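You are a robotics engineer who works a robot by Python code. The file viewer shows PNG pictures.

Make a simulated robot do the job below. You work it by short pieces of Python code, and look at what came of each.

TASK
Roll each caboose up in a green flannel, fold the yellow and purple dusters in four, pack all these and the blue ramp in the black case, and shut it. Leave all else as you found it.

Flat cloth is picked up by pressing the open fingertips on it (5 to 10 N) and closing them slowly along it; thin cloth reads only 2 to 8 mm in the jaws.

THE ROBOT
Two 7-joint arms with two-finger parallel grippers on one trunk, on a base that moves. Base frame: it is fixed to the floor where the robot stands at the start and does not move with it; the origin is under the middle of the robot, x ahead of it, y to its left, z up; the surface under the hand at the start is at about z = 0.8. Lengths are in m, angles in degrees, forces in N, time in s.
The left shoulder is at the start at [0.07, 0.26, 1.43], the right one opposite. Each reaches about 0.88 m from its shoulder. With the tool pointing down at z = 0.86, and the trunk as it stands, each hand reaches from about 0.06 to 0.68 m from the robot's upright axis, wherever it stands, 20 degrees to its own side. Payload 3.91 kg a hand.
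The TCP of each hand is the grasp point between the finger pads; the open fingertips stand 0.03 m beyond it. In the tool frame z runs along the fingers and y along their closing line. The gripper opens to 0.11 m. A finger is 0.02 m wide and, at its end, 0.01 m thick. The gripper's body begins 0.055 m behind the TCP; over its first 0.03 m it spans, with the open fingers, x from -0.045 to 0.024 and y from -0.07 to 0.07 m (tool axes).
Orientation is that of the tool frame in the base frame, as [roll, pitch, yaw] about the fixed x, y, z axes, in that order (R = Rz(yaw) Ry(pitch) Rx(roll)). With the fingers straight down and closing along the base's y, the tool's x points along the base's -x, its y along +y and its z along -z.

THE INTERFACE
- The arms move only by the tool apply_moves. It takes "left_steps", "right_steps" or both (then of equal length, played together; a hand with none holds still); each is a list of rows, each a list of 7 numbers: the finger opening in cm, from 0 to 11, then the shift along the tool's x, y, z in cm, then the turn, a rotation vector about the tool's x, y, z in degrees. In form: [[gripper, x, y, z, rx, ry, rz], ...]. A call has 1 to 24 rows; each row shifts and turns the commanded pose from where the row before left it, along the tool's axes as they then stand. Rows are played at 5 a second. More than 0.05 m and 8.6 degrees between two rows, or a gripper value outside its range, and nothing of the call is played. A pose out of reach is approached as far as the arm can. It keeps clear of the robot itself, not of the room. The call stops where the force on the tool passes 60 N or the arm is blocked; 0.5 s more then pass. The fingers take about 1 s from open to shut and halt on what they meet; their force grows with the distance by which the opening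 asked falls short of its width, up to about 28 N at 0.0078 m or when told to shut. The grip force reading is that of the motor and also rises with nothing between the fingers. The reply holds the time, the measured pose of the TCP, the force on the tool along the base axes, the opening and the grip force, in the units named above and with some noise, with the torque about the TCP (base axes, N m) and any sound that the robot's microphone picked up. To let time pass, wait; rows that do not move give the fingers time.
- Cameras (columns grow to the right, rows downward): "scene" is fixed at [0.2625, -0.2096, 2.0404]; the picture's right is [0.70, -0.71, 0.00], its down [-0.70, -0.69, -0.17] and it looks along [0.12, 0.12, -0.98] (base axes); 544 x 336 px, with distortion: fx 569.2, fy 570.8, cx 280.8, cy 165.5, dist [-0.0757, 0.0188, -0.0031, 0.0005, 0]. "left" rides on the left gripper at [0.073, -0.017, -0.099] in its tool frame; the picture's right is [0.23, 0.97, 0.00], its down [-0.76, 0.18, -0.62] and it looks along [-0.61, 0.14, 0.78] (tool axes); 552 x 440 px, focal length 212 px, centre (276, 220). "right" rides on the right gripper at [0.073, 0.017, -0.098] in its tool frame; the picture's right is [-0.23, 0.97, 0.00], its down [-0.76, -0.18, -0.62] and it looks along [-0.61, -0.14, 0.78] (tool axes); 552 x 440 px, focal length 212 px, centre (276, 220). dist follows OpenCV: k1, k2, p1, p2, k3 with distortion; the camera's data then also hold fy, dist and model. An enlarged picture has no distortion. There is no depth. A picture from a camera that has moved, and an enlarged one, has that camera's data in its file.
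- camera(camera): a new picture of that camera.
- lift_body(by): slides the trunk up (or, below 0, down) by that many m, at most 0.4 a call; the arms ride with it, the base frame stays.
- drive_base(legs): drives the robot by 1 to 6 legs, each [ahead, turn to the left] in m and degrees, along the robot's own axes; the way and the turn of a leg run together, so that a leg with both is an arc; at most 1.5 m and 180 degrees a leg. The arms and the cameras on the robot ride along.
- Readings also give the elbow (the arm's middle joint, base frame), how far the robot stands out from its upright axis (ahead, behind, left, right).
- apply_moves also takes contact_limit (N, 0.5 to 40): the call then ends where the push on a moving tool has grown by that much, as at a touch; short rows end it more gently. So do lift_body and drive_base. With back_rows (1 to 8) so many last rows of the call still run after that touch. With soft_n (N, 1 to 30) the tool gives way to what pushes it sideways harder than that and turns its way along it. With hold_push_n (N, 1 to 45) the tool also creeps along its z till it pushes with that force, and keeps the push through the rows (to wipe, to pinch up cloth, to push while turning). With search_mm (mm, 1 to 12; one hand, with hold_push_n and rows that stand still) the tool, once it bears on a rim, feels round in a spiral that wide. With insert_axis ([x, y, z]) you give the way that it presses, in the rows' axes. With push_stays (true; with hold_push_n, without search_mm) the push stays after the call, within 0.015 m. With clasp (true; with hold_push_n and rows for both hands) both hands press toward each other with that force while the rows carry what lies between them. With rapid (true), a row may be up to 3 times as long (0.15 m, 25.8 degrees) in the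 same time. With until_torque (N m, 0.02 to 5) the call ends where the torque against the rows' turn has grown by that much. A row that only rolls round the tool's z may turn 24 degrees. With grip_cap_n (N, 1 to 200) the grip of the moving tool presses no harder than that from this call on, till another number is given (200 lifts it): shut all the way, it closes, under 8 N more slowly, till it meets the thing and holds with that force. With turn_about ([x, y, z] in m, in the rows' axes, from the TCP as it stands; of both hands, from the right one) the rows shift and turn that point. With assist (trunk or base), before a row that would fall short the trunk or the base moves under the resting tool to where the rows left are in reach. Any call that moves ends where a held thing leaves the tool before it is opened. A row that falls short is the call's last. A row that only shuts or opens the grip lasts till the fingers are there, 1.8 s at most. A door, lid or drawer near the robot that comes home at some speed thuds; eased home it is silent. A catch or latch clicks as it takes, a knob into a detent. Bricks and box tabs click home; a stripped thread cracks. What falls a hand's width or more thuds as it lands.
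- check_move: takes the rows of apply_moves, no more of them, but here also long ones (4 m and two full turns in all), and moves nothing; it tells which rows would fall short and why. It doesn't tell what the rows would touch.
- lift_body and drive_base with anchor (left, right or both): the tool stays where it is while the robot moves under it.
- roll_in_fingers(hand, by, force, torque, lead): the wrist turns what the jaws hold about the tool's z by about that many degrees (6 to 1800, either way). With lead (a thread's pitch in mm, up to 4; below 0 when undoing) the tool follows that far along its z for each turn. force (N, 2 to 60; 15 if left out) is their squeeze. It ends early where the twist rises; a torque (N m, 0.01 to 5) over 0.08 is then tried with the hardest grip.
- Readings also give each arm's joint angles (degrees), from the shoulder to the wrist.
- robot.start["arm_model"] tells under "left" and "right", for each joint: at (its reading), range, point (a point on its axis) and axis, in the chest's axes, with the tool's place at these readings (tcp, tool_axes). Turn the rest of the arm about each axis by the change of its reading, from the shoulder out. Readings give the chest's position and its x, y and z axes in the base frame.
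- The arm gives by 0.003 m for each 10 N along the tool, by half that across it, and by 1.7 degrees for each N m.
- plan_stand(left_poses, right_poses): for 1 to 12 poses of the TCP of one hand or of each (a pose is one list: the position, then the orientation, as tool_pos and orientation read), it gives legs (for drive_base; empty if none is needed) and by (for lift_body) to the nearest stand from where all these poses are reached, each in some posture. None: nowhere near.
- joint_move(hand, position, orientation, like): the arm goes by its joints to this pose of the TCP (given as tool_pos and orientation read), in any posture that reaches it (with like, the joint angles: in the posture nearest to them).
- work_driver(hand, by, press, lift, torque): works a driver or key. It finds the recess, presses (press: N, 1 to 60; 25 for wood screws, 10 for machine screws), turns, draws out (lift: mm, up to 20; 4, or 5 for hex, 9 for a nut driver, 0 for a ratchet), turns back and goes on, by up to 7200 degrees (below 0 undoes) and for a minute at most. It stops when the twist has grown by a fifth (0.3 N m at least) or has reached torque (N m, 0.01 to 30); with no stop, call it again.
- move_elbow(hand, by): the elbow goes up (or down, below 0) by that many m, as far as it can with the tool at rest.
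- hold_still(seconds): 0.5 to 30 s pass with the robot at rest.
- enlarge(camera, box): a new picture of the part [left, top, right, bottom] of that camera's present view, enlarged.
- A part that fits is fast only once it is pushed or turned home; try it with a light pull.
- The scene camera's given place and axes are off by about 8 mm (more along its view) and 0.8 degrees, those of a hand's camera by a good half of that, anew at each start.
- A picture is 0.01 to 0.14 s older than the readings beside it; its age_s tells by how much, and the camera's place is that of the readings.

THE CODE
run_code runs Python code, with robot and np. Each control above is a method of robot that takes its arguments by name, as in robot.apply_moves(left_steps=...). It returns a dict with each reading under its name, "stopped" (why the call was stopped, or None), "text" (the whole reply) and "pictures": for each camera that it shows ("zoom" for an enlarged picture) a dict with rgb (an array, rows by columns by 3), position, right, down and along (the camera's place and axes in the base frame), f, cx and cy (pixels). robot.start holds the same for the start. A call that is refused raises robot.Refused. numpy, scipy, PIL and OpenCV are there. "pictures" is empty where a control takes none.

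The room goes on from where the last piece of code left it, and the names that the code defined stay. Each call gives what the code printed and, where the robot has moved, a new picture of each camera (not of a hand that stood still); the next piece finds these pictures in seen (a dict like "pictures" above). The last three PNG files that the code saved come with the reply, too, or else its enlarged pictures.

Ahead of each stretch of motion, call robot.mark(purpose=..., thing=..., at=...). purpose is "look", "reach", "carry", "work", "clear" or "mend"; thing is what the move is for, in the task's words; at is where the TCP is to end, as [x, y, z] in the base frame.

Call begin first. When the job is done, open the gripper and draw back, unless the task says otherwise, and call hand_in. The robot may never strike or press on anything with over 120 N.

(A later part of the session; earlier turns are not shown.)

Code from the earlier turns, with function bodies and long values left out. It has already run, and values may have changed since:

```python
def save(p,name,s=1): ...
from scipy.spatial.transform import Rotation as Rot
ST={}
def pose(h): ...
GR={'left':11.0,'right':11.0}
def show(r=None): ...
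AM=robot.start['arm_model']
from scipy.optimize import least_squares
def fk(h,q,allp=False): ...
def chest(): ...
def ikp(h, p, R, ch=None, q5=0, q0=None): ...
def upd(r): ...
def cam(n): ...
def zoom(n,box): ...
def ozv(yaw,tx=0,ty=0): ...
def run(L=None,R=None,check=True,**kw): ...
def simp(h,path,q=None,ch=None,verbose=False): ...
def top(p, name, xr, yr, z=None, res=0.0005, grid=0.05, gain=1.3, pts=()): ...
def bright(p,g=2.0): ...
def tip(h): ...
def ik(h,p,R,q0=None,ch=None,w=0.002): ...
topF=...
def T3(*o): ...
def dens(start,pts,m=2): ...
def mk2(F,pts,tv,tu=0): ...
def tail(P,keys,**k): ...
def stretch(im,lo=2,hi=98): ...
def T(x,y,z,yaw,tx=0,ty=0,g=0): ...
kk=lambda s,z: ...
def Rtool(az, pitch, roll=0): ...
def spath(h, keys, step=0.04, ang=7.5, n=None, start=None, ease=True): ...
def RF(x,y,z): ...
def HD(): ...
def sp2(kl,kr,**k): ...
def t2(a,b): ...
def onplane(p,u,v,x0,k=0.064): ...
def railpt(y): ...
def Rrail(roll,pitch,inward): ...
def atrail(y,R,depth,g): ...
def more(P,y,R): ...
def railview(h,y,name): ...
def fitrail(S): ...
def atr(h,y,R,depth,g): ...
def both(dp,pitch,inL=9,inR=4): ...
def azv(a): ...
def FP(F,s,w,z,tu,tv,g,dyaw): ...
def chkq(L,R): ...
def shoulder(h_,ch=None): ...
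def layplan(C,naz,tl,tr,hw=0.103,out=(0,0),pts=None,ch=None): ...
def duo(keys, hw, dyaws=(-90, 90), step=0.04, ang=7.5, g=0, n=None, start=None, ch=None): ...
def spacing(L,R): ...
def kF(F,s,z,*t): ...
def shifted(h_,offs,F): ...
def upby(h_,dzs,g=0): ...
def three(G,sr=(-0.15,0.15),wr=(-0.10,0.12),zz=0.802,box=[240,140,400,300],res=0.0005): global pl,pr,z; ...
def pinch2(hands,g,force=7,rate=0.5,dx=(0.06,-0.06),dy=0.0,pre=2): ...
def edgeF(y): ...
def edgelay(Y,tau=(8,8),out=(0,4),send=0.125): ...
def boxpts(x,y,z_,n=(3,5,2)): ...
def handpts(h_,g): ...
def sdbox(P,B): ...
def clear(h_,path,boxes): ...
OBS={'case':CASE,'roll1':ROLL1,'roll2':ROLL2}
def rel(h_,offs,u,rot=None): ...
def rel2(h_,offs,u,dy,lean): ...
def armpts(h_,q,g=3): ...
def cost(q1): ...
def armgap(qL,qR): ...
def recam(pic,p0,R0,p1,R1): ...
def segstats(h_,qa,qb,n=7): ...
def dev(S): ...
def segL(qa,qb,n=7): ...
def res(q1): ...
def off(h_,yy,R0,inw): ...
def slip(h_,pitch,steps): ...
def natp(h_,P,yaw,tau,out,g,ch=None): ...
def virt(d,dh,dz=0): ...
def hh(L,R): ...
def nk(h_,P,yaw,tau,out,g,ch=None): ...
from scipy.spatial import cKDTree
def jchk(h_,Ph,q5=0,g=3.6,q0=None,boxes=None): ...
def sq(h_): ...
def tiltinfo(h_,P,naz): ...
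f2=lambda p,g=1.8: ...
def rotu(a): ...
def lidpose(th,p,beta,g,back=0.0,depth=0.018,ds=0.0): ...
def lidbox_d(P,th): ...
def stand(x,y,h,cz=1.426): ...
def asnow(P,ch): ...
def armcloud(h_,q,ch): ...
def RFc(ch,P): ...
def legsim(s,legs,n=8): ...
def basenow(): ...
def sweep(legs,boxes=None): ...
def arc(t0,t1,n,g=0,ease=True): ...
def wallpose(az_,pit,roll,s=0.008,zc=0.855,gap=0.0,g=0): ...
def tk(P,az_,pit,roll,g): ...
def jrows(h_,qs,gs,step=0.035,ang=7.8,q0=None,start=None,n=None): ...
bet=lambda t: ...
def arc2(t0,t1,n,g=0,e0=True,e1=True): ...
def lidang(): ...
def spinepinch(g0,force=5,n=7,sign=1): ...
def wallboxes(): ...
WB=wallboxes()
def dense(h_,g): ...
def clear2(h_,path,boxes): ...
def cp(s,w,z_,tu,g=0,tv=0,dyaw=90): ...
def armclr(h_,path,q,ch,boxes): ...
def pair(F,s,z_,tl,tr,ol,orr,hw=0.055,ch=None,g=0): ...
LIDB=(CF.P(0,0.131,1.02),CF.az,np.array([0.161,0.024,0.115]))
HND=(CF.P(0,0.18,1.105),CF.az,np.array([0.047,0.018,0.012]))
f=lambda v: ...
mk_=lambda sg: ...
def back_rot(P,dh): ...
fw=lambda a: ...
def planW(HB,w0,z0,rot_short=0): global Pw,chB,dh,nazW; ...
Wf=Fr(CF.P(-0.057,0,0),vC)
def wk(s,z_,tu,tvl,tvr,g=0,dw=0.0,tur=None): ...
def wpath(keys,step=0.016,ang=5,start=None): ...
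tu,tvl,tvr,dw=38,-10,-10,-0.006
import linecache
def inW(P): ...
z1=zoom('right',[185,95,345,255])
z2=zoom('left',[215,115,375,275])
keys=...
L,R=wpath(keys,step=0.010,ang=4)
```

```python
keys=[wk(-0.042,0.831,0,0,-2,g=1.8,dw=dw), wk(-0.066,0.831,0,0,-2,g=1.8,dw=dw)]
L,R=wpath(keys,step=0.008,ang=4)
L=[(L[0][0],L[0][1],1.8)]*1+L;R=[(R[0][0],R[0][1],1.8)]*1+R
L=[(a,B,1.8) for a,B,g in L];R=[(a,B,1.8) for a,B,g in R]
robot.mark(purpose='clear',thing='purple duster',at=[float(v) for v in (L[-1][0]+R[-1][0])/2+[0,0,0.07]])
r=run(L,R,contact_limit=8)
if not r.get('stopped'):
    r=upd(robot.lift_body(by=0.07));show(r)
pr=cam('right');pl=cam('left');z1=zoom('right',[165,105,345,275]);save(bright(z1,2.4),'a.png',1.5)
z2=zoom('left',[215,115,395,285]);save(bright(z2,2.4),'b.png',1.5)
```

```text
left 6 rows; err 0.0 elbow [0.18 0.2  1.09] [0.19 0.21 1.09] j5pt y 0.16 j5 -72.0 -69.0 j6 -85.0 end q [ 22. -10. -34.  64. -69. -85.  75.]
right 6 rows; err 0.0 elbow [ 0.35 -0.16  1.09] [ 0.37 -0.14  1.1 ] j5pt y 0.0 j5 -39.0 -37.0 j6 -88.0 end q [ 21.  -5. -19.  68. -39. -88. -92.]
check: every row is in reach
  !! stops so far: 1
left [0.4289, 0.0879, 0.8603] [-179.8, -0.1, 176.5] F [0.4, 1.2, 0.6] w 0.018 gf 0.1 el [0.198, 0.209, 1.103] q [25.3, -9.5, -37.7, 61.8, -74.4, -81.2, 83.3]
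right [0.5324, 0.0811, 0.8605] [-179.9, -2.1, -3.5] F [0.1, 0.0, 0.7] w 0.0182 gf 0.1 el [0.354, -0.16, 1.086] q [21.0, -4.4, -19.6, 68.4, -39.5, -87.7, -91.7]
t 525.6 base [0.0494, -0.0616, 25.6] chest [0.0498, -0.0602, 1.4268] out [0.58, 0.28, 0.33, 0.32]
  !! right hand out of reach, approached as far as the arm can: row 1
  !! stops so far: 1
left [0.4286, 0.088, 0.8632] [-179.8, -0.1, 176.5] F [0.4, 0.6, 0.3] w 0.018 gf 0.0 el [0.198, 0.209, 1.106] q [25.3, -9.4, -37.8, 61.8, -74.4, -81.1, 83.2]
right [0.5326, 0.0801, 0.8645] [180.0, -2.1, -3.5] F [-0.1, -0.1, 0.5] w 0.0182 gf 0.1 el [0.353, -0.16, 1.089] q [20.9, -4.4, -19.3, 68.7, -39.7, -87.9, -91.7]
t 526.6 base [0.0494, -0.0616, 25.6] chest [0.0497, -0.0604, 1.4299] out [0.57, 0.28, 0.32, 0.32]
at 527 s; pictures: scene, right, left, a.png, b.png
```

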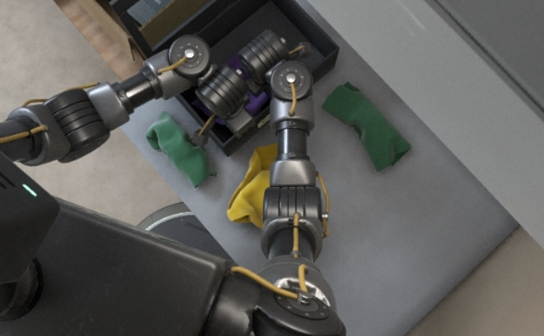

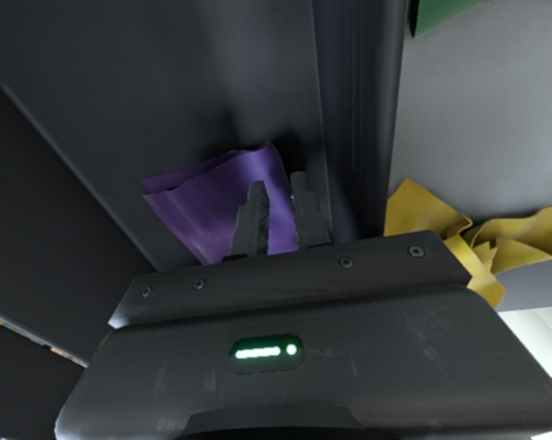

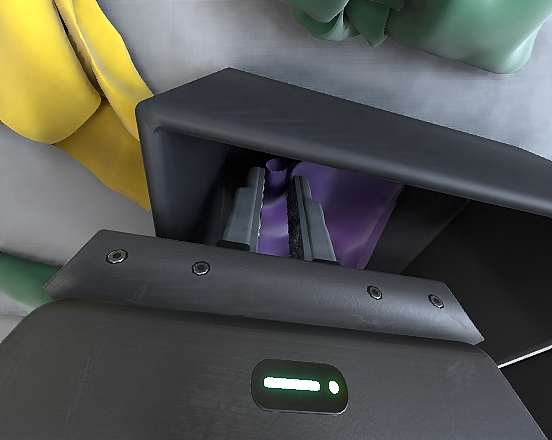

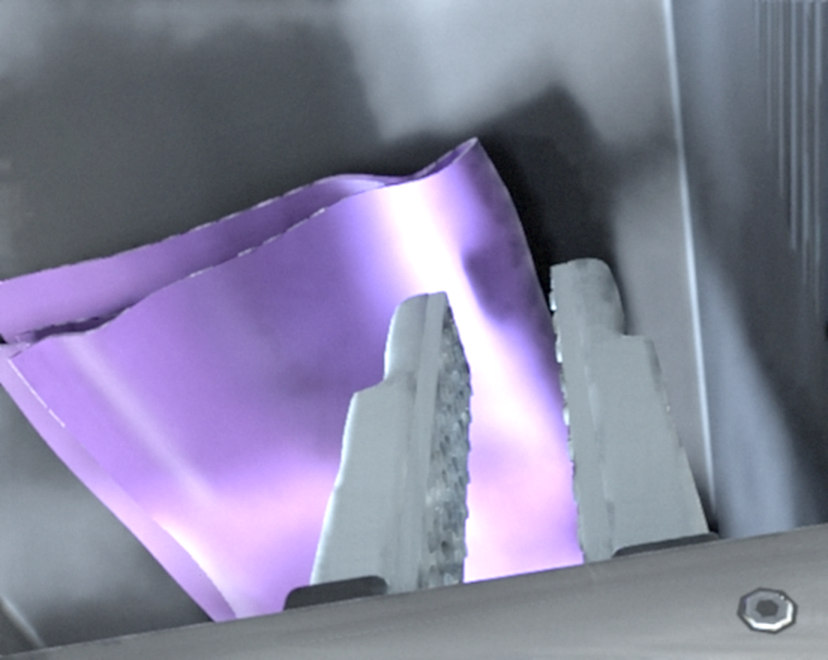

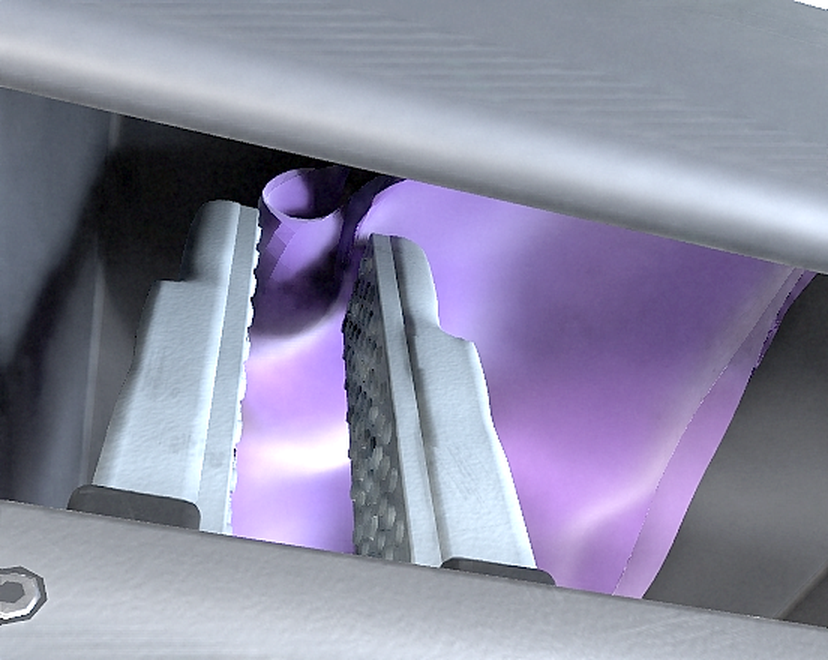

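```python
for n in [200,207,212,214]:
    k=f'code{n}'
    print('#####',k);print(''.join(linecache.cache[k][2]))
z=zoom('scene',[200,120,360,250]);save(z,'a.png',1.6)
pr=cam('right');pl=cam('left')
save(np.hstack([top(pr,None,(0.26,0.56),(-0.26,0.06),z=0.802,gain=1.1),top(pl,None,(0.26,0.56),(-0.26,0.06),z=0.802,gain=1.0)]),'b.png')
print(HND)
```

```text
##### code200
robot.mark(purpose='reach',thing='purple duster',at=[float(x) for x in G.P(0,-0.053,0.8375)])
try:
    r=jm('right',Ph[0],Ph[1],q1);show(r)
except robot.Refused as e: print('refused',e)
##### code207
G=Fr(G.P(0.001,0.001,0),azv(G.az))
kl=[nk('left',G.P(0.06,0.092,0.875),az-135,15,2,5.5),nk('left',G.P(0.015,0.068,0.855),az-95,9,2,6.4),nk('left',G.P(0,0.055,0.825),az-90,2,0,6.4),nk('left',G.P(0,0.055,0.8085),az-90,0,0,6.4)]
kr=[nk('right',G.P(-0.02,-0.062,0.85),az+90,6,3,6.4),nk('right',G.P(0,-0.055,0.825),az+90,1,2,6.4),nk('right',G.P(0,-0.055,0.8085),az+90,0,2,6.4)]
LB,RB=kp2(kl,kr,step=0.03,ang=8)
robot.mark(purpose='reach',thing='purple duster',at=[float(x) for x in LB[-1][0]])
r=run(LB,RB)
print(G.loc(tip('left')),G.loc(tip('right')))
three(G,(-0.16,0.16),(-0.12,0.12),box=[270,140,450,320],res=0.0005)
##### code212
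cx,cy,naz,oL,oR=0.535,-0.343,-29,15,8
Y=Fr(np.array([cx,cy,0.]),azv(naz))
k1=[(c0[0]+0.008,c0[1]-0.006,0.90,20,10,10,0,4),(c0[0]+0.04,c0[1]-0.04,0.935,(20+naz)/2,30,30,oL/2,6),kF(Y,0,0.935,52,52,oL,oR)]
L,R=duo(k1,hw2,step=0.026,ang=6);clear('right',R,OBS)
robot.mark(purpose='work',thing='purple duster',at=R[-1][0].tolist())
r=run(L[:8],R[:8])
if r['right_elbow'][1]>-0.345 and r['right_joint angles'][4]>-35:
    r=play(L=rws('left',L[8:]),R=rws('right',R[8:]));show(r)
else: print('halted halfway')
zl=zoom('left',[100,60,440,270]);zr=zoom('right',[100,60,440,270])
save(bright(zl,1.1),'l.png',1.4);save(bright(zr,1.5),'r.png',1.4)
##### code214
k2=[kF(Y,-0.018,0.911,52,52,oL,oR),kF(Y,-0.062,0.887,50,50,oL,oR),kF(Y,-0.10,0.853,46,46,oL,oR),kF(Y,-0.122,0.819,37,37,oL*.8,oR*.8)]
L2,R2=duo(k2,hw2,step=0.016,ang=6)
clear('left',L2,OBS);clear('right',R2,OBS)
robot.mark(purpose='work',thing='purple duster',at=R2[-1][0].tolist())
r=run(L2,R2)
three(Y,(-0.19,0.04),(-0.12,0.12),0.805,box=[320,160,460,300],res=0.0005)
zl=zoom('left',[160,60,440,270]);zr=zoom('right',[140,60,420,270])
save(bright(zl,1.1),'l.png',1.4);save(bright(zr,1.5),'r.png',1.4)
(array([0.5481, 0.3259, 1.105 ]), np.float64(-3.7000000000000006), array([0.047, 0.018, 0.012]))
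at 527 s; pictures: a.png, b.png
```

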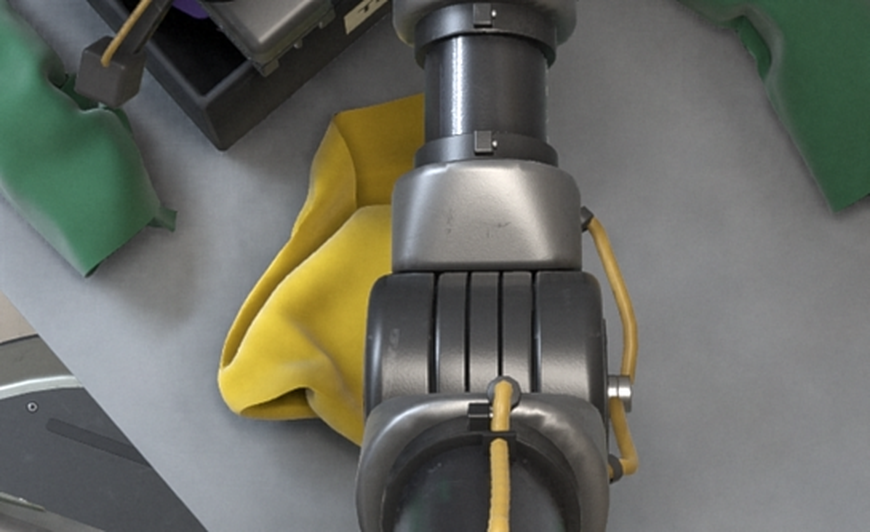

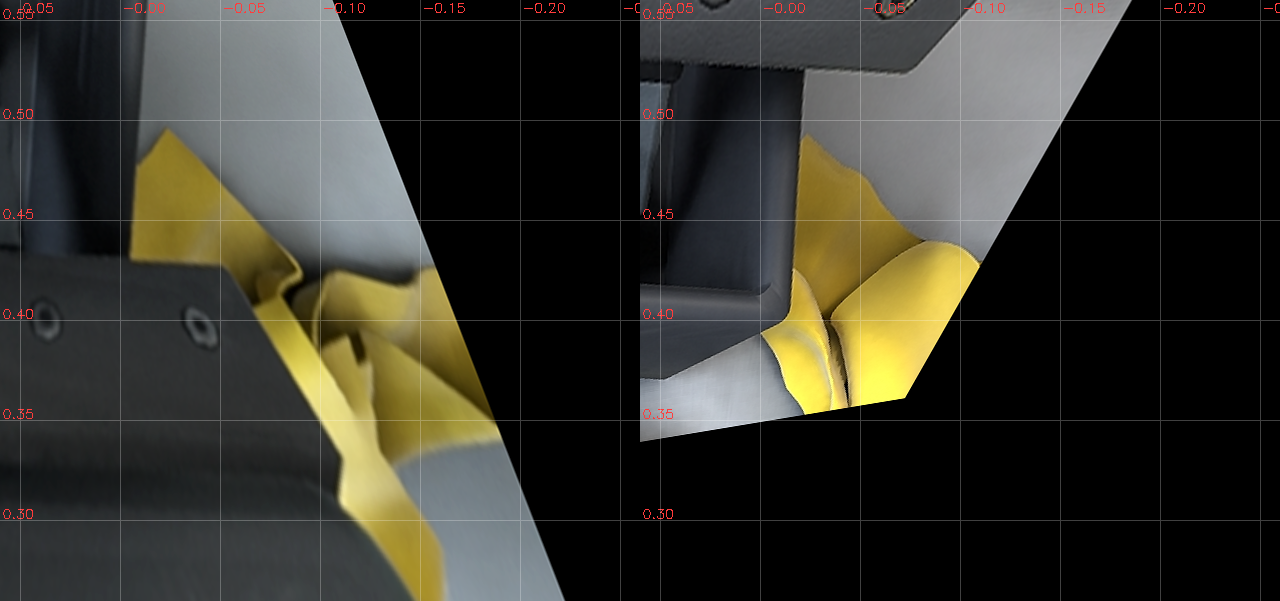

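```python
OBS.pop('purple',None)
k0=wk(-0.066,0.885,1,0,-2,g=1.8,dw=dw)
kl=[k0[0],natp('left',[0.428,0.088,0.922],-5,3,1,2.2),natp('left',[0.418,0.09,0.93],-30,5,2,2.8),natp('left',[0.405,0.085,0.93],-75,6,2,2.8)]
kr=[k0[1],natp('right',[0.53,0.072,0.922],173,4,1,2.2),natp('right',[0.49,-0.05,0.925],140,6,2,2.8),natp('right',[0.415,-0.165,0.895],97,4,0,2.8)]
def sync(kl,kr,step=0.035,ang=7.8,start=None):
    sl=start[0] if start else (*pose('left'),GR['left']);sr=start[1] if start else (*pose('right'),GR['right'])
    return wpath(list(zip(kl,kr)),step=step,ang=ang,start=start)
L,R=sync(kl,kr)
clear2('left',L,WB);clear2('right',R,WB);ql,_,_=simp('left',L);qr,_,_=simp('right',R);print(chkq(L,R),len(L));print(hh(L,R))
bx,by,bh=basenow()
for h_ in np.linspace(25.6,-18,7):
    ch=stand(bx,by,h_,1.428)
    ql,e1,_,p1=ik('left',L[-1][0],L[-1][1],ql,ch=ch);qr,e2,_,p2=ik('right',R[-1][0],R[-1][1],qr,ch=ch)
    print(round(h_),ql.round(),round(e1,4),p1[3].round(2),qr.round(),round(e2,4),p2[3].round(2))
```

```text
left {'near': (0.021, 14), 'far': (0.214, 1), 'front': (0.013, 1), 'back': (0.107, 1), 'lid': (0.095, 14), 'minz': 0.8519}
right {'near': (0.112, 1), 'far': (0.089, 1), 'front': (0.012, 1), 'back': (0.107, 1), 'lid': (0.11, 1), 'minz': 0.8522}
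left 14 rows; err 0.0 elbow [0.1  0.16 1.06] [0.2  0.19 1.11] j5pt y 0.11 j5 -84.0 -4.0 j6 -106.0 end q [   7.   -9.  -38.  101.  -15. -106.  -48.]
right 14 rows; err 0.0 elbow [ 0.11 -0.28  1.05] [ 0.35 -0.14  1.09] j5pt y -0.21 j5 -43.0 -13.0 j6 -108.0 end q [ -21.   -6.    6.  126.  -13. -101.  -67.]
every row is in reach 14
[0.003 0.003 0.013 0.007 0.01  0.019 0.036 0.054 0.072 0.091 0.11  0.129
 0.147 0.154]
26 [   7.   -9.  -38.  101.  -15. -106.  -48.] 0.0 [0.1  0.17 1.06] [ -21.   -6.    6.  126.  -13. -101.  -67.] 0.0 [ 0.12 -0.28  1.06]
18 [   4.   -5.  -33.  107.  -13. -108.  -48.] 0.0 [0.1  0.18 1.06] [ -16.   -4.   -1.  122.  -17. -103.  -63.] 0.0 [ 0.12 -0.28  1.06]
11 [   1.   -2.  -29.  113.  -11. -108.  -47.] 0.0 [0.1  0.19 1.05] [ -11.   -4.   -7.  118.  -20. -104.  -61.] 0.0 [ 0.12 -0.28  1.05]
4 [  -3.    1.  -24.  118.   -9. -109.  -47.] 0.0 [0.11 0.2  1.05] [  -7.   -5.  -13.  113.  -22. -104.  -59.] 0.0 [ 0.12 -0.28  1.05]
-3 [  -8.    4.  -19.  123.   -6. -109.  -46.] 0.0 [0.11 0.21 1.05] [  -2.   -6.  -19.  107.  -24. -104.  -59.] 0.0 [ 0.12 -0.27  1.05]
-11 [ -13.    6.  -14.  127.   -3. -108.  -46.] 0.0 [0.12 0.22 1.05] [   2.   -7.  -26.  102.  -22. -103.  -60.] 0.0 [ 0.12 -0.28  1.06]
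-18 [ -19.    7.   -9.  132.    1. -106.  -47.] 0.0 [0.12 0.23 1.06] [   6.   -8.  -35.   96.  -14. -102.  -66.] 0.0 [ 0.12 -0.28  1.06]
at 527 s; pictures: scene
```

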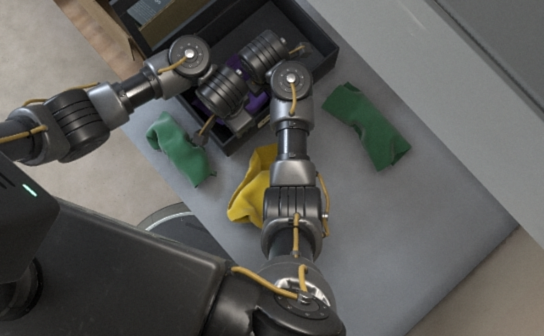

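```python
kl=[k0[0],natp('left',[0.426,0.088,0.922],-5,3,1,2.2),natp('left',[0.423,0.088,0.93],-30,5,2,2.8),natp('left',[0.43,0.075,0.93],-75,6,2,2.8)]
kr=[(k0[1][0]+[0.01,0,0],k0[1][1],1.8),natp('right',[0.545,0.07,0.922],173,4,1,2.2),natp('right',[0.50,-0.05,0.925],140,6,2,2.8),natp('right',[0.415,-0.165,0.895],97,4,0,2.8)]
L,R=sync(kl,kr);print(hh(L,R));clear2('left',L,WB);clear2('right',R,WB)
robot.mark(purpose='reach',thing='yellow duster',at=R[-1][0].tolist())
r=run(L,R)
pl=cam('left');pr=cam('right')
z=zoom('scene',[170,20,350,170]);save(bright(z,2.0),'a.png',1.5)
```

```text
[0.003 0.007 0.023 0.026 0.027 0.03  0.039 0.053 0.069 0.085 0.101 0.117
 0.133 0.14 ]
left {'near': (0.031, 10), 'far': (0.214, 1), 'front': (0.013, 1), 'back': (0.107, 1), 'lid': (0.103, 14), 'minz': 0.852}
right {'near': (0.117, 1), 'far': (0.086, 1), 'front': (0.012, 1), 'back': (0.107, 1), 'lid': (0.109, 1), 'minz': 0.8523}
left 14 rows; err 0.0 elbow [0.11 0.16 1.07] [0.2  0.19 1.11] j5pt y 0.1 j5 -84.0 -4.0 j6 -106.0 end q [  11.  -10.  -41.   96.   -8. -104.  -51.]
right 14 rows; err 0.0 elbow [ 0.11 -0.27  1.05] [ 0.35 -0.14  1.09] j5pt y -0.21 j5 -43.0 -16.0 j6 -108.0 end q [ -21.   -7.    8.  126.  -16. -101.  -66.]
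check: every row is in reach
  !! stops so far: 1
left [0.4266, 0.0754, 0.9603] [173.8, 1.5, 104.6] F [0.0, 0.7, 0.2] w 0.029 gf 0.0 el [0.361, 0.279, 1.336] q [77.7, -9.4, -119.7, 91.0, -60.9, -18.8, 89.3]
right [0.4129, -0.1655, 0.9254] [-176.6, 1.5, -83.2] F [0.2, -0.1, 0.5] w 0.0264 gf 0.0 el [0.14, -0.331, 1.066] q [-20.7, 3.9, -6.2, 125.9, 6.7, -101.2, -70.6]
t 532.1 base [0.0494, -0.0616, 25.6] chest [0.0498, -0.0602, 1.4299] out [0.49, 0.28, 0.33, 0.34]
at 532 s; pictures: scene, right, left, a.png
```

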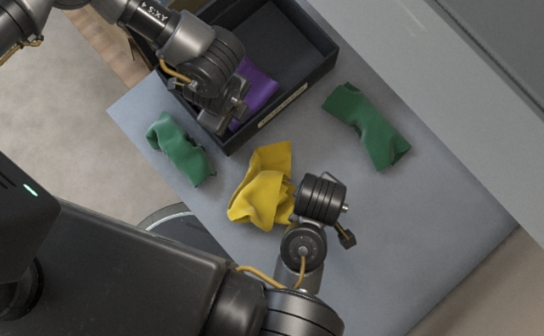

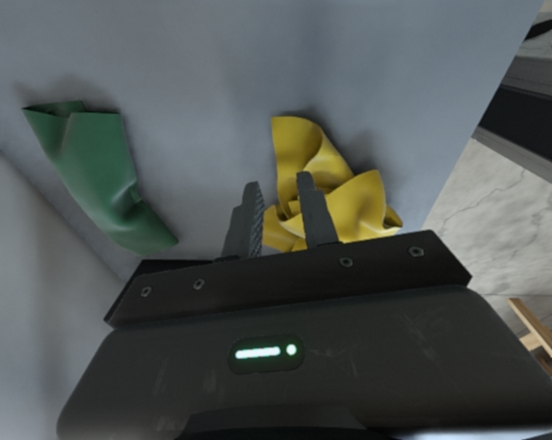

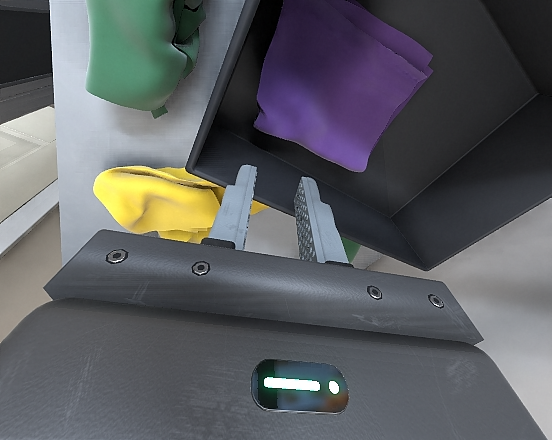

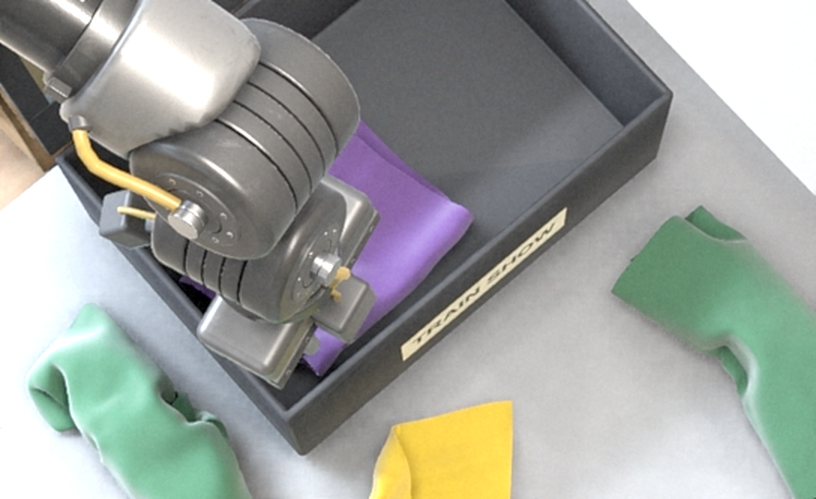

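```python
print(LIDB,robot.start['arm_model']['left'][3] if isinstance(robot.start['arm_model']['left'],list) else robot.start['arm_model']['left'])
topF(pl,Wf,(-0.12,0.12),(-0.14,0.12),0.807,name='a.png',res=0.0004,gain=1.2)
```

```text
(array([0.545, 0.277, 1.02 ]), np.float64(-3.7000000000000006), array([0.161, 0.024, 0.115])) {'at': [36.54, -13.58, -23.58, 76.05, 9.15, -114.78, 18.37], 'range': [[-66.0, 170.0], [-23.0, 147.0], [-147.0, 147.0], [2.0, 144.0], [-84.0, 84.0], [-115.0, 115.0], [-172.0, 172.0]], 'point': [[0.0699, 0.1879, 0.0001], [0.0699, 0.2603, 0.0001], [0.1356, 0.2336, -0.0886], [0.31, 0.1594, -0.2762], [0.508, 0.0545, -0.2081], [0.5747, 0.0323, -0.1755], [0.5747, 0.0322, -0.2305]], 'axis': [[0.0, -1.0, 0.0001], [0.8033, 0.0001, 0.5955], [-0.5789, 0.2348, 0.7809], [-0.4495, -0.8909, -0.0653], [-0.3977, 0.1342, 0.9076], [-0.3166, -0.9486, 0.0015], [-0.0002, 0.0016, 1.0]], 'slides': [False, False, False, False, False, False, False], 'tcp': [0.5748, 0.032, -0.3655], 'tool_axes': [[-1.0, 0.0015, -0.0002], [0.0015, 1.0, -0.0016], [0.0002, -0.0016, -1.0]]}
at 532 s; pictures: a.png
```

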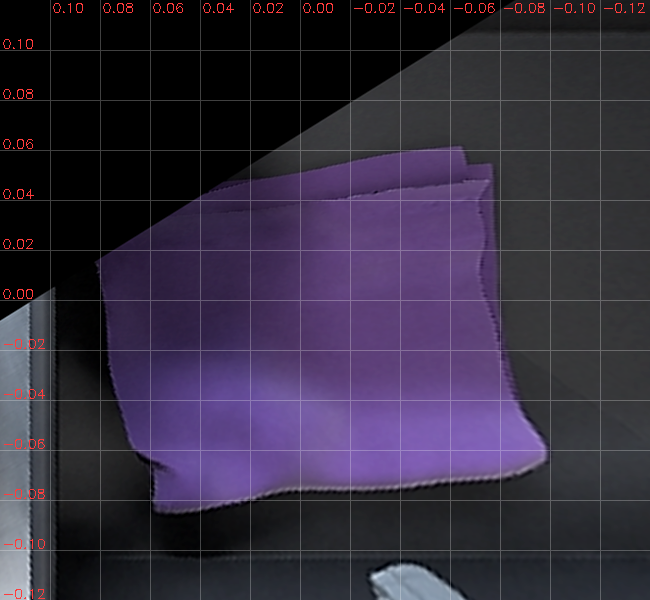

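```python
def ikj(h,p,R,q0,j,val,ch=None,wt=0.02):
    c,C=ch if ch is not None else chest();pl_=C.T@(np.array(p)-c);Rl=C.T@R;rg=np.array(AM[h]['range'])
    def f(q):
        a,B=fk(h,q);return np.r_[(a-pl_)*100,Rot.from_matrix(Rl.T@B).as_rotvec()*30,(q[j]-val)*wt,(q-q0)*0.0005]
    s=least_squares(f,np.clip(q0,rg[:,0]+.01,rg[:,1]-.01),bounds=(rg[:,0],rg[:,1]));a,B,pts=fk(h,s.x,True)
    return s.x,np.linalg.norm(a-pl_),(C@pts.T).T+c
def linkclr(pts,boxes):
    A=np.array([pts[3]+(pts[4]-pts[3])*t for t in np.linspace(0,1,8)]+[pts[1]+(pts[3]-pts[1])*t for t in np.linspace(0,1,8)]+[pts[5]])
    rad=np.r_[0.07,0.06,0.05,0.045,0.045,0.045,0.05,0.06,np.full(8,0.07),0.06]
    return {k:round(float((sdbox(A,B)-rad).min()),3) for k,B in boxes.items()}
q=np.array(ST['left_joint angles']);p,R_=pose('left')
for v in range(-20,-112,-8):
    q,e,pts=ikj('left',p,R_,q,5,v);print(v,q.round(),round(e,4),pts[3].round(2),linkclr(pts,{'lid':LIDB,'h':HND}))
print('joint-space line')
qs=np.array(ST['left_joint angles']);c,C=chest()
for tgt in [natp('left',[0.43,0.075,0.935],-75,6,2,2.8),natp('left',[0.43,0.075,0.935],-100,6,2,2.8)]:
    q1,e,ea,pts=ikp('left',tgt[0],tgt[1],q5=0,q0=[11,-10,-41,96,-8,-104,-51]);print(q1.round())
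    for t in np.linspace(0,1,9):
        a,B,pts=fk('left',qs+(q1-qs)*t,True);pts=(C@pts.T).T+c;print(round(t,2),(C@a+c).round(3),pts[3].round(2),linkclr(pts,{'lid':LIDB}))
```

```text
-20 [  76.   -9. -118.   91.  -63.  -20.   88.] 0.0 [0.36 0.28 1.33] {'lid': 0.118, 'h': 0.184}
-28 [  68.   -5. -104.   88.  -75.  -28.   82.] 0.0 [0.34 0.3  1.28] {'lid': 0.08, 'h': 0.159}
-36 [ 60.  -4. -93.  86. -84. -36.  77.] 0.0 [0.32 0.3  1.24] {'lid': 0.053, 'h': 0.149}
-44 [ 60.  -4. -93.  86. -84. -36.  77.] 0.0001 [0.32 0.3  1.24] {'lid': 0.053, 'h': 0.149}
-52 [ 60.  -4. -92.  86. -84. -36.  77.] 0.0001 [0.32 0.3  1.24] {'lid': 0.053, 'h': 0.149}
-60 [ 60.  -4. -92.  86. -84. -36.  77.] 0.0002 [0.32 0.3  1.24] {'lid': 0.053, 'h': 0.149}
-68 [ 60.  -4. -92.  86. -84. -36.  77.] 0.0003 [0.32 0.3  1.24] {'lid': 0.053, 'h': 0.149}
-76 [ 60.  -4. -92.  86. -84. -36.  77.] 0.0003 [0.32 0.3  1.24] {'lid': 0.053, 'h': 0.149}
-84 [ 60.  -4. -92.  86. -84. -36.  77.] 0.0004 [0.32 0.3  1.24] {'lid': 0.053, 'h': 0.149}
-92 [ 60.  -4. -92.  86. -84. -36.  77.] 0.0005 [0.32 0.3  1.24] {'lid': 0.053, 'h': 0.149}
-100 [ 60.  -4. -92.  86. -84. -36.  77.] 0.0006 [0.32 0.3  1.24] {'lid': 0.053, 'h': 0.149}
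-108 [ 60.  -4. -92.  86. -84. -36.  77.] 0.0006 [0.32 0.3  1.24] {'lid': 0.052, 'h': 0.149}
joint-space line
[  12.   -9.  -44.   96.   -0. -105.  -56.]
0.0 [0.427 0.075 0.961] [0.36 0.28 1.34] {'lid': 0.123}
0.12 [ 0.435 -0.025  0.973] [0.35 0.27 1.29] {'lid': 0.09}
0.25 [ 0.453 -0.094  1.008] [0.33 0.26 1.25] {'lid': 0.055}
0.38 [ 0.48  -0.125  1.047] [0.31 0.25 1.21] {'lid': 0.037}
0.5 [ 0.508 -0.116  1.073] [0.28 0.24 1.17] {'lid': 0.045}
0.62 [ 0.526 -0.078  1.076] [0.24 0.22 1.14] {'lid': 0.074}
0.75 [ 0.522 -0.024  1.053] [0.21 0.21 1.11] {'lid': 0.11}
0.88 [0.489 0.031 1.012] [0.17 0.19 1.09] {'lid': 0.127}
1.0 [0.427 0.075 0.965] [0.12 0.18 1.07] {'lid': 0.11}
[  12.   -9.  -44.   96.   -0. -105.  -80.]
0.0 [0.427 0.075 0.961] [0.36 0.28 1.34] {'lid': 0.123}
0.12 [ 0.435 -0.025  0.973] [0.35 0.27 1.29] {'lid': 0.09}
0.25 [ 0.453 -0.094  1.008] [0.33 0.26 1.25] {'lid': 0.055}
0.38 [ 0.48  -0.125  1.047] [0.31 0.25 1.21] {'lid': 0.037}
0.5 [ 0.508 -0.116  1.073] [0.28 0.24 1.17] {'lid': 0.045}
0.62 [ 0.526 -0.078  1.076] [0.24 0.22 1.14] {'lid': 0.074}
0.75 [ 0.522 -0.024  1.053] [0.21 0.21 1.11] {'lid': 0.11}
0.88 [0.489 0.031 1.012] [0.17 0.19 1.09] {'lid': 0.127}
1.0 [0.427 0.075 0.965] [0.12 0.18 1.07] {'lid': 0.11}
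at 532 s; pictures: none, as the robot has not moved
```

```python
pR,RR=pose('right');qR=np.array(ST['right_joint angles']);_,_,ptsR=fk('right',qR,True);ptsR=(C@ptsR.T).T+c
HR=pR+handpts('right',2.8)@RR.T
def rclr(a,B):
    H=a+handpts('left',2.8)@B.T
    d1=cKDTree(HR).query(H)[0].min()
    S=np.array([ptsR[4]+(ptsR[5]-ptsR[4])*t for t in np.linspace(0,1,3)]+[ptsR[5]+(pR-0.09*RR[:,2]-ptsR[5])*t for t in np.linspace(0,1,4)])
    return min(d1,cKDTree(S).query(H)[0].min()-0.06)
res=[]
for P in ([0.45,-0.0,0.95],[0.43,0.03,0.95],[0.44,0.06,0.94]):
  for tx,ty in((10,-25),(20,-20),(25,-10),(10,-10),(30,-25)):
    for q5 in(0,-30,-55):
      for yw in (-75,-110):
        Rt=ozv(yw,tx,ty);pt=np.array(P)-0.03*Rt[:,2]
        q1,e,ea,pts=ikp('left',pt,Rt,q5=q5,q0=[11,-10,-41,96,-8,-104,-51])
        if e>1e-3:continue
        T_=[];lc=9;rc=9
        for t in np.linspace(0,1,11):
            a,B,pp=fk('left',qs+(q1-qs)*t,True);pp=(C@pp.T).T+c;a=C@a+c;T_.append(a);lc=min(lc,linkclr(pp,{'lid':LIDB})['lid']);rc=min(rc,rclr(a,C@B))
        T_=np.array(T_);ln=np.linalg.norm(np.diff(T_,axis=0),axis=1).sum()
        res.append((round(ln,3),round(lc,3),round(rc,3),P,tx,ty,q5,yw,q1.round().tolist(),pts[3].round(2).tolist()))
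for x in sorted(res,key=lambda x:x[0]):
    if x[1]>0.02 and x[2]>0.02:print(x)
```

```text
(np.float64(0.062), 0.048, np.float64(0.117), [0.43, 0.03, 0.95], 30, -25, 0, -110, [81.0, -3.0, -143.0, 109.0, -0.0, -43.0, 36.0], [0.35, 0.33, 1.35])
(np.float64(0.098), 0.036, np.float64(0.102), [0.43, 0.03, 0.95], 30, -25, -30, -110, [50.0, 16.0, -96.0, 108.0, -30.0, -47.0, 6.0], [0.22, 0.4, 1.19])
(np.float64(0.312), 0.022, np.float64(0.026), [0.44, 0.06, 0.94], 30, -25, -55, -110, [16.0, 10.0, -44.0, 104.0, -55.0, -54.0, -27.0], [0.1, 0.3, 1.08])
at 532 s; pictures: none, as the robot has not moved
```

```python
for P,tx,ty in(([0.44,0.03,0.935],34,-16),([0.44,0.02,0.93],38,-22),([0.43,0.01,0.93],42,-20)):
    Rt=ozv(-115,tx,ty);tg=(np.array(P)-0.03*Rt[:,2],Rt,2.8);PL=spath('left',[tg],step=0.03)
    q=armclr('left',PL,None,None,{'lid':LIDB});clear2('left',PL,WB);print(min(rclr(a,B) for a,B,g in PL))
    out=[]
    for v in np.arange(q[2],-20,12):
        q,e,pts=ikj('left',tg[0],tg[1],q,2,v);out.append((int(q[2]),int(q[1]),int(q[4]),int(q[5]),round(e,4),pts[3].round(2).tolist(),linkclr(pts,{'lid':LIDB})['lid']))
    for o in out:print('   ',o)
```

```text
left err 0.0 j2 margin 9 {'lid': 0.08} j5 -60.0 -14.0 j6 -52.0 j4 106.0 end [  79.   -8. -140.  106.  -14.  -52.   39.] el [0.36 0.3  1.33]
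left {'near': (0.036, 1), 'far': (0.223, 1), 'front': (0.015, 9), 'back': (0.143, 9), 'lid': (0.103, 1), 'minz': 0.9215}
0.09841952529919695
    (-140, -7, -13, -51, np.float64(0.0), [0.36, 0.3, 1.33], 0.08)
    (-128, 0, -18, -53, np.float64(0.0), [0.33, 0.34, 1.29], 0.058)
    (-116, 6, -23, -55, np.float64(0.0), [0.29, 0.36, 1.24], 0.047)
    (-104, 11, -26, -57, np.float64(0.0), [0.25, 0.37, 1.2], 0.05)
    (-92, 13, -27, -59, np.float64(0.0), [0.21, 0.37, 1.16], 0.059)
    (-80, 13, -28, -61, np.float64(0.0), [0.17, 0.35, 1.12], 0.066)
    (-68, 12, -27, -63, np.float64(0.0), [0.12, 0.32, 1.09], 0.076)
    (-56, 8, -23, -66, np.float64(0.0), [0.08, 0.27, 1.07], 0.094)
    (-44, 0, -14, -68, np.float64(0.0), [0.04, 0.2, 1.05], 0.123)
    (-32, -12, 2, -69, np.float64(0.0), [0.01, 0.1, 1.07], 0.127)
    (-25, -22, 14, -68, np.float64(0.0001), [0.01, 0.03, 1.09], 0.127)
  left err 0.0 j2 margin 9 {'lid': 0.054} j5 -59.0 9.0 j6 -53.0 j4 105.0 end [  76.   -6. -147.  105.    9.  -53.   24.] el [0.35 0.3  1.32]
left {'near': (0.036, 1), 'far': (0.223, 1), 'front': (0.008, 7), 'back': (0.132, 9), 'lid': (0.103, 1), 'minz': 0.9142}
0.09931500745525218
    (-146, -6, 8, -52, np.float64(0.0), [0.35, 0.3, 1.32], 0.054)
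    (-135, 2, 4, -51, np.float64(0.0), [0.32, 0.35, 1.27], 0.045)
    (-123, 8, 0, -51, np.float64(0.0), [0.28, 0.37, 1.23], 0.049)
    (-111, 13, -3, -51, np.float64(0.0), [0.24, 0.38, 1.19], 0.063)
    (-99, 15, -7, -52, np.float64(0.0), [0.19, 0.38, 1.15], 0.071)
    (-87, 16, -10, -52, np.float64(0.0), [0.15, 0.36, 1.12], 0.078)
    (-75, 15, -13, -53, np.float64(0.0), [0.12, 0.34, 1.09], 0.087)
    (-63, 12, -16, -55, np.float64(0.0), [0.08, 0.3, 1.07], 0.097)
    (-51, 7, -19, -56, np.float64(0.0), [0.05, 0.25, 1.06], 0.109)
    (-39, 0, -20, -58, np.float64(0.0), [0.02, 0.19, 1.05], 0.123)
    (-27, -9, -20, -60, np.float64(0.0), [0.0, 0.12, 1.06], 0.123)
  left err 0.0 j2 margin 9 {'lid': 0.058} j5 -59.0 14.0 j6 -60.0 j4 106.0 end [  72.   -7. -147.  106.   14.  -60.   16.] el [0.34 0.3  1.29]
left {'near': (0.032, 7), 'far': (0.224, 1), 'front': (0.009, 6), 'back': (0.144, 9), 'lid': (0.105, 1), 'minz': 0.914}
0.08544920457785324
    (-146, -6, 14, -60, np.float64(0.0), [0.34, 0.3, 1.29], 0.058)
    (-135, 2, 13, -58, np.float64(0.0), [0.3, 0.34, 1.24], 0.054)
    (-123, 8, 12, -57, np.float64(0.0), [0.26, 0.36, 1.2], 0.072)
    (-111, 13, 10, -56, np.float64(0.0), [0.21, 0.37, 1.16], 0.098)
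    (-99, 15, 8, -55, np.float64(0.0), [0.17, 0.36, 1.13], 0.113)
    (-87, 15, 6, -55, np.float64(0.0), [0.12, 0.34, 1.1], 0.124)
    (-75, 13, 3, -54, np.float64(0.0), [0.08, 0.31, 1.07], 0.136)
    (-63, 10, 0, -54, np.float64(0.0), [0.04, 0.27, 1.06], 0.148)
    (-51, 4, -2, -54, np.float64(0.0), [0.01, 0.22, 1.05], 0.149)
    (-39, -3, -5, -55, np.float64(0.0), [-0.02, 0.15, 1.05], 0.149)
    (-27, -13, -8, -55, np.float64(0.0), [-0.02, 0.08, 1.07], 0.149)
at 532 s; pictures: none, as the robot has not moved
```

```python
Rt=ozv(-115,40,-18);tg=(np.array([0.435,0.025,0.945])-0.03*Rt[:,2],Rt,2.8);PL=spath('left',[tg],step=0.03)
q=armclr('left',PL,None,None,{'lid':LIDB});clear2('left',PL,WB);t=chkq(PL,None);print(t)
assert t.startswith('every')
robot.mark(purpose='reach',thing='yellow duster',at=tg[0].tolist())
r=run(L=PL)
q=np.array(ST['left_joint angles']);out=[]
for v in np.arange(q[2],-40,12):
    q,e,pts=ikj('left',tg[0],tg[1],q,2,v);print((int(q[2]),int(q[1]),int(q[4]),int(q[5]),round(e,4),pts[3].round(2).tolist(),linkclr(pts,{'lid':LIDB})['lid']))
```

```text
left err 0.0 j2 margin 9 {'lid': 0.076} j5 -60.0 2.0 j6 -60.0 j4 109.0 end [  79.   -9. -147.  109.    2.  -60.   31.] el [0.36 0.29 1.33]
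left {'near': (0.036, 1), 'far': (0.224, 1), 'front': (0.021, 4), 'back': (0.146, 9), 'lid': (0.104, 1), 'minz': 0.9263}
every row is in reach
left 9 rows; err 0.0 elbow [0.36 0.28 1.33] [0.36 0.29 1.34] j5pt y 0.08 j5 -60.0 2.0 j6 -60.0 end q [  79.   -9. -147.  109.    2.  -60.   31.]
check: every row is in reach
  !! stops so far: 1
left [0.4157, 0.033, 0.9668] [136.2, -0.9, 65.6] F [0.1, 0.5, 0.2] w 0.029 gf 0.0 el [0.331, 0.33, 1.293] q [72.1, -1.2, -137.0, 108.5, -0.2, -60.3, 18.3]
right [0.413, -0.1654, 0.9257] [-176.6, 1.4, -83.1] F [0.2, 0.0, 0.7] w 0.0264 gf 0.0 el [0.14, -0.331, 1.066] q [-20.6, 4.0, -6.2, 125.7, 6.7, -101.2, -70.6]
t 534.3 base [0.0494, -0.0616, 25.6] chest [0.0495, -0.0605, 1.4305] out [0.5, 0.28, 0.33, 0.34]
(-137, 0, 0, -59, np.float64(0.0), [0.33, 0.33, 1.29], 0.058)
(-125, 7, 0, -59, np.float64(0.0), [0.29, 0.37, 1.24], 0.055)
(-113, 12, -2, -59, np.float64(0.0), [0.24, 0.38, 1.2], 0.069)
(-101, 15, -3, -59, np.float64(0.0), [0.2, 0.38, 1.16], 0.085)
(-89, 16, -4, -59, np.float64(0.0), [0.15, 0.36, 1.12], 0.095)
(-77, 15, -5, -60, np.float64(0.0), [0.11, 0.34, 1.09], 0.107)
(-65, 12, -5, -60, np.float64(0.0), [0.07, 0.3, 1.07], 0.122)
(-53, 6, -5, -61, np.float64(0.0), [0.03, 0.24, 1.05], 0.136)
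(-41, -1, -5, -61, np.float64(0.0), [0.0, 0.17, 1.05], 0.136)
at 534 s; pictures: scene, left
```

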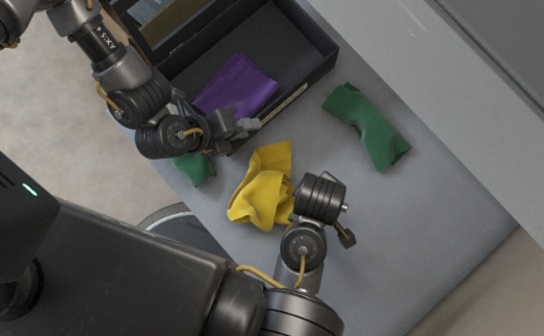

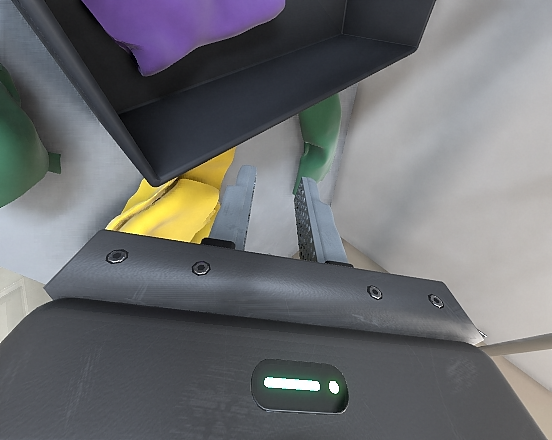

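```python
r=upd(robot.move_elbow(hand='left',by=-0.225));show(r)
ps=cam('scene');z=zoom('scene',[210,125,330,245])
top(z,'a.png',(0.26,0.54),(-0.24,0.06),z=0.802,res=0.0004,gain=1.3,grid=0.02)
for P,tt in(([0.435,0.025,0.945],(40,-18)),([0.475,0.0,0.925],(24,-10)),([0.475,-0.01,0.925],(30,-12))):
    Rt=ozv(-125,*tt);tg=(np.array(P)-0.03*Rt[:,2],Rt,2.8);PL=spath('left',[tg],step=0.03);ql,_,_=simp('left',PL)
    for h_ in np.linspace(25.6,-18,5):
        ch=stand(bx,by,h_,1.43)
        ql,e1,_,p1=ikp('left',tg[0],tg[1],ch=ch,q5=0,q0=ql)
        print(round(h_),ql.round(),round(e1,4),p1[3].round(2),linkclr(p1,{'lid':LIDB}))
```

```text
!! stops so far: 1
left [0.4155, 0.0325, 0.9665] [136.1, -0.7, 65.6] F [0.0, 0.6, 0.1] w 0.029 gf 0.1 el [0.075, 0.304, 1.071] q [15.3, 13.1, -67.9, 108.6, -3.8, -61.0, -61.8]
right [0.4131, -0.1655, 0.9255] [-176.6, 1.4, -83.1] F [-0.1, -0.5, 0.8] w 0.0264 gf 0.0 el [0.14, -0.331, 1.065] q [-20.6, 4.0, -6.3, 125.9, 6.7, -101.3, -70.6]
t 536.4 base [0.0494, -0.0616, 25.6] chest [0.0496, -0.0607, 1.4296] out [0.4, 0.28, 0.38, 0.34]
left 2 rows; err 0.0 elbow [0.08 0.31 1.07] [0.09 0.32 1.08] j5pt y 0.15 j5 -6.0 -5.0 j6 -61.0 end q [ 18.  14. -71. 109.  -6. -61. -67.]
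26 [  67.    4. -131.  109.   -0.  -59.   -1.] 0.0 [0.31 0.35 1.27] {'lid': 0.054}
15 [  75.    3. -147.  115.   14.  -68.    9.] 0.0 [0.4 0.3 1.3] {'lid': 0.05}
4 [ -23.   -9.  -17.  121.    0.  -59. -122.] 0.0 [-0.01  0.13  1.08] {'lid': 0.136}
-7 [ -29.   -9.   -9.  126.    0.  -56. -118.] 0.0 [-0.01  0.15  1.09] {'lid': 0.136}
-18 [ -36.   -8.   -3.  130.    0.  -52. -113.] 0.0 [-0.    0.17  1.11] {'lid': 0.136}
left 4 rows; err 0.0 elbow [0.09 0.2  1.07] [0.13 0.29 1.07] j5pt y 0.1 j5 -33.0 -12.0 j6 -78.0 end q [ 15.  -6. -48.  92. -33. -78. -67.]
26 [   9.   -9.  -49.   93.   -0.  -80. -101.] 0.0 [0.11 0.16 1.07] {'lid': 0.147}
15 [  7.  -2. -45. 102.   0. -82. -94.] 0.0 [0.12 0.19 1.06] {'lid': 0.138}
4 [  3.   6. -40. 110.   0. -83. -87.] 0.0 [0.15 0.22 1.05] {'lid': 0.128}
-7 [ -1.  14. -36. 117.   0. -84. -79.] 0.0 [0.18 0.26 1.06] {'lid': 0.109}
-18 [ -8.  22. -32. 124.   0. -83. -69.] 0.0 [0.21 0.29 1.07] {'lid': 0.079}
left 4 rows; err 0.0 elbow [0.09 0.23 1.07] [0.13 0.29 1.08] j5pt y 0.1 j5 -22.0 -8.0 j6 -71.0 end q [ 18.  -1. -60.  94. -22. -71. -64.]
26 [  9.  -6. -53.  95.  -0. -72. -96.] 0.0 [0.1  0.18 1.06] {'lid': 0.15}
15 [ 10.   4. -53. 103.   0. -75. -84.] 0.0 [0.13 0.23 1.06] {'lid': 0.135}
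4 [ 10.  15. -55. 110.   0. -76. -70.] 0.0 [0.18 0.28 1.07] {'lid': 0.104}
-7 [ 15.  28. -63. 117.   0. -78. -49.] 0.0 [0.27 0.33 1.1 ] {'lid': 0.041}
-18 [ 32.  42. -90. 124.   0. -80. -17.] 0.0 [0.42 0.33 1.17] {'lid': -0.028}
at 536 s; pictures: scene, a.png
```

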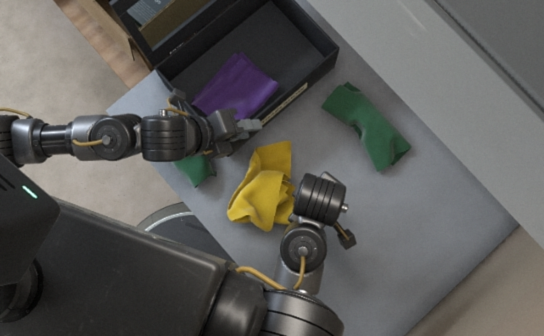

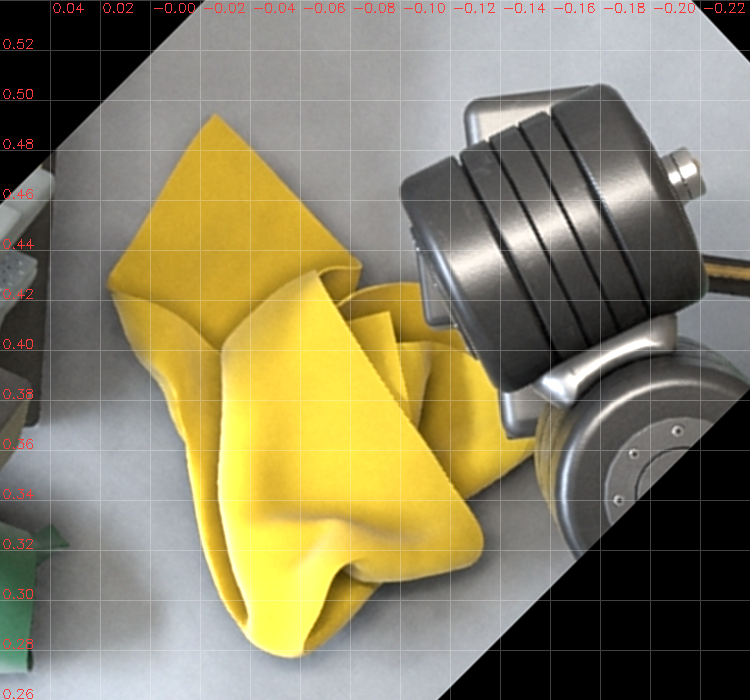

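```python
robot.mark(purpose='reach',thing='yellow duster',at=[0.468,-0.027,0.832])
r=upd(robot.drive_base(legs=[[0,-43.6]],anchor='both'));show(r);print(r['text'][:400])
pr=cam('right');pl=cam('left');z=zoom('scene',[210,125,340,255])
save(np.hstack([top(p_,None,(0.26,0.54),(-0.24,0.06),z=0.802,res=0.0005,gain=1.2,grid=0.02) for p_ in(pr,z)]),'a.png')
```

```text
!! stops so far: 1
left [0.4154, 0.0325, 0.9666] [135.9, -0.6, 65.4] F [0.7, 0.5, 0.3] w 0.029 gf 0.1 el [0.215, 0.343, 1.095] q [-8.5, 31.8, -66.8, 130.2, 71.2, -52.4, -99.4]
right [0.4124, -0.1643, 0.9252] [-176.6, 1.3, -83.2] F [0.1, -0.2, 0.8] w 0.0264 gf 0.1 el [0.118, -0.282, 1.062] q [6.0, -7.9, -36.8, 95.9, -10.4, -102.1, -67.4]
t 543.3 base [0.0509, -0.0586, -18.1] chest [0.0493, -0.0605, 1.4293] out [0.44, 0.28, 0.51, 0.32]
clock: 543.3
left_tool_pos: [0.4154, 0.0325, 0.9666]
left_orientation: [135.9, -0.6, 65.4]
left_contact_force: [0.7, 0.5, 0.3]
left_moment: [-0.01, 0.09, -0.05]
left_width: 0.029
left_gripper_force: 0.1
left_joint angles: [-8.5, 31.8, -66.8, 130.2, 71.2, -52.4, -99.4]
left_elbow: [0.215, 0.343, 1.095]
right_tool_pos: [0.4124, -0.1643, 0.9252]
right_orientation: [-176.6, 1.3, -83.2]
right_contact_f
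at 543 s; pictures: scene, a.png
```

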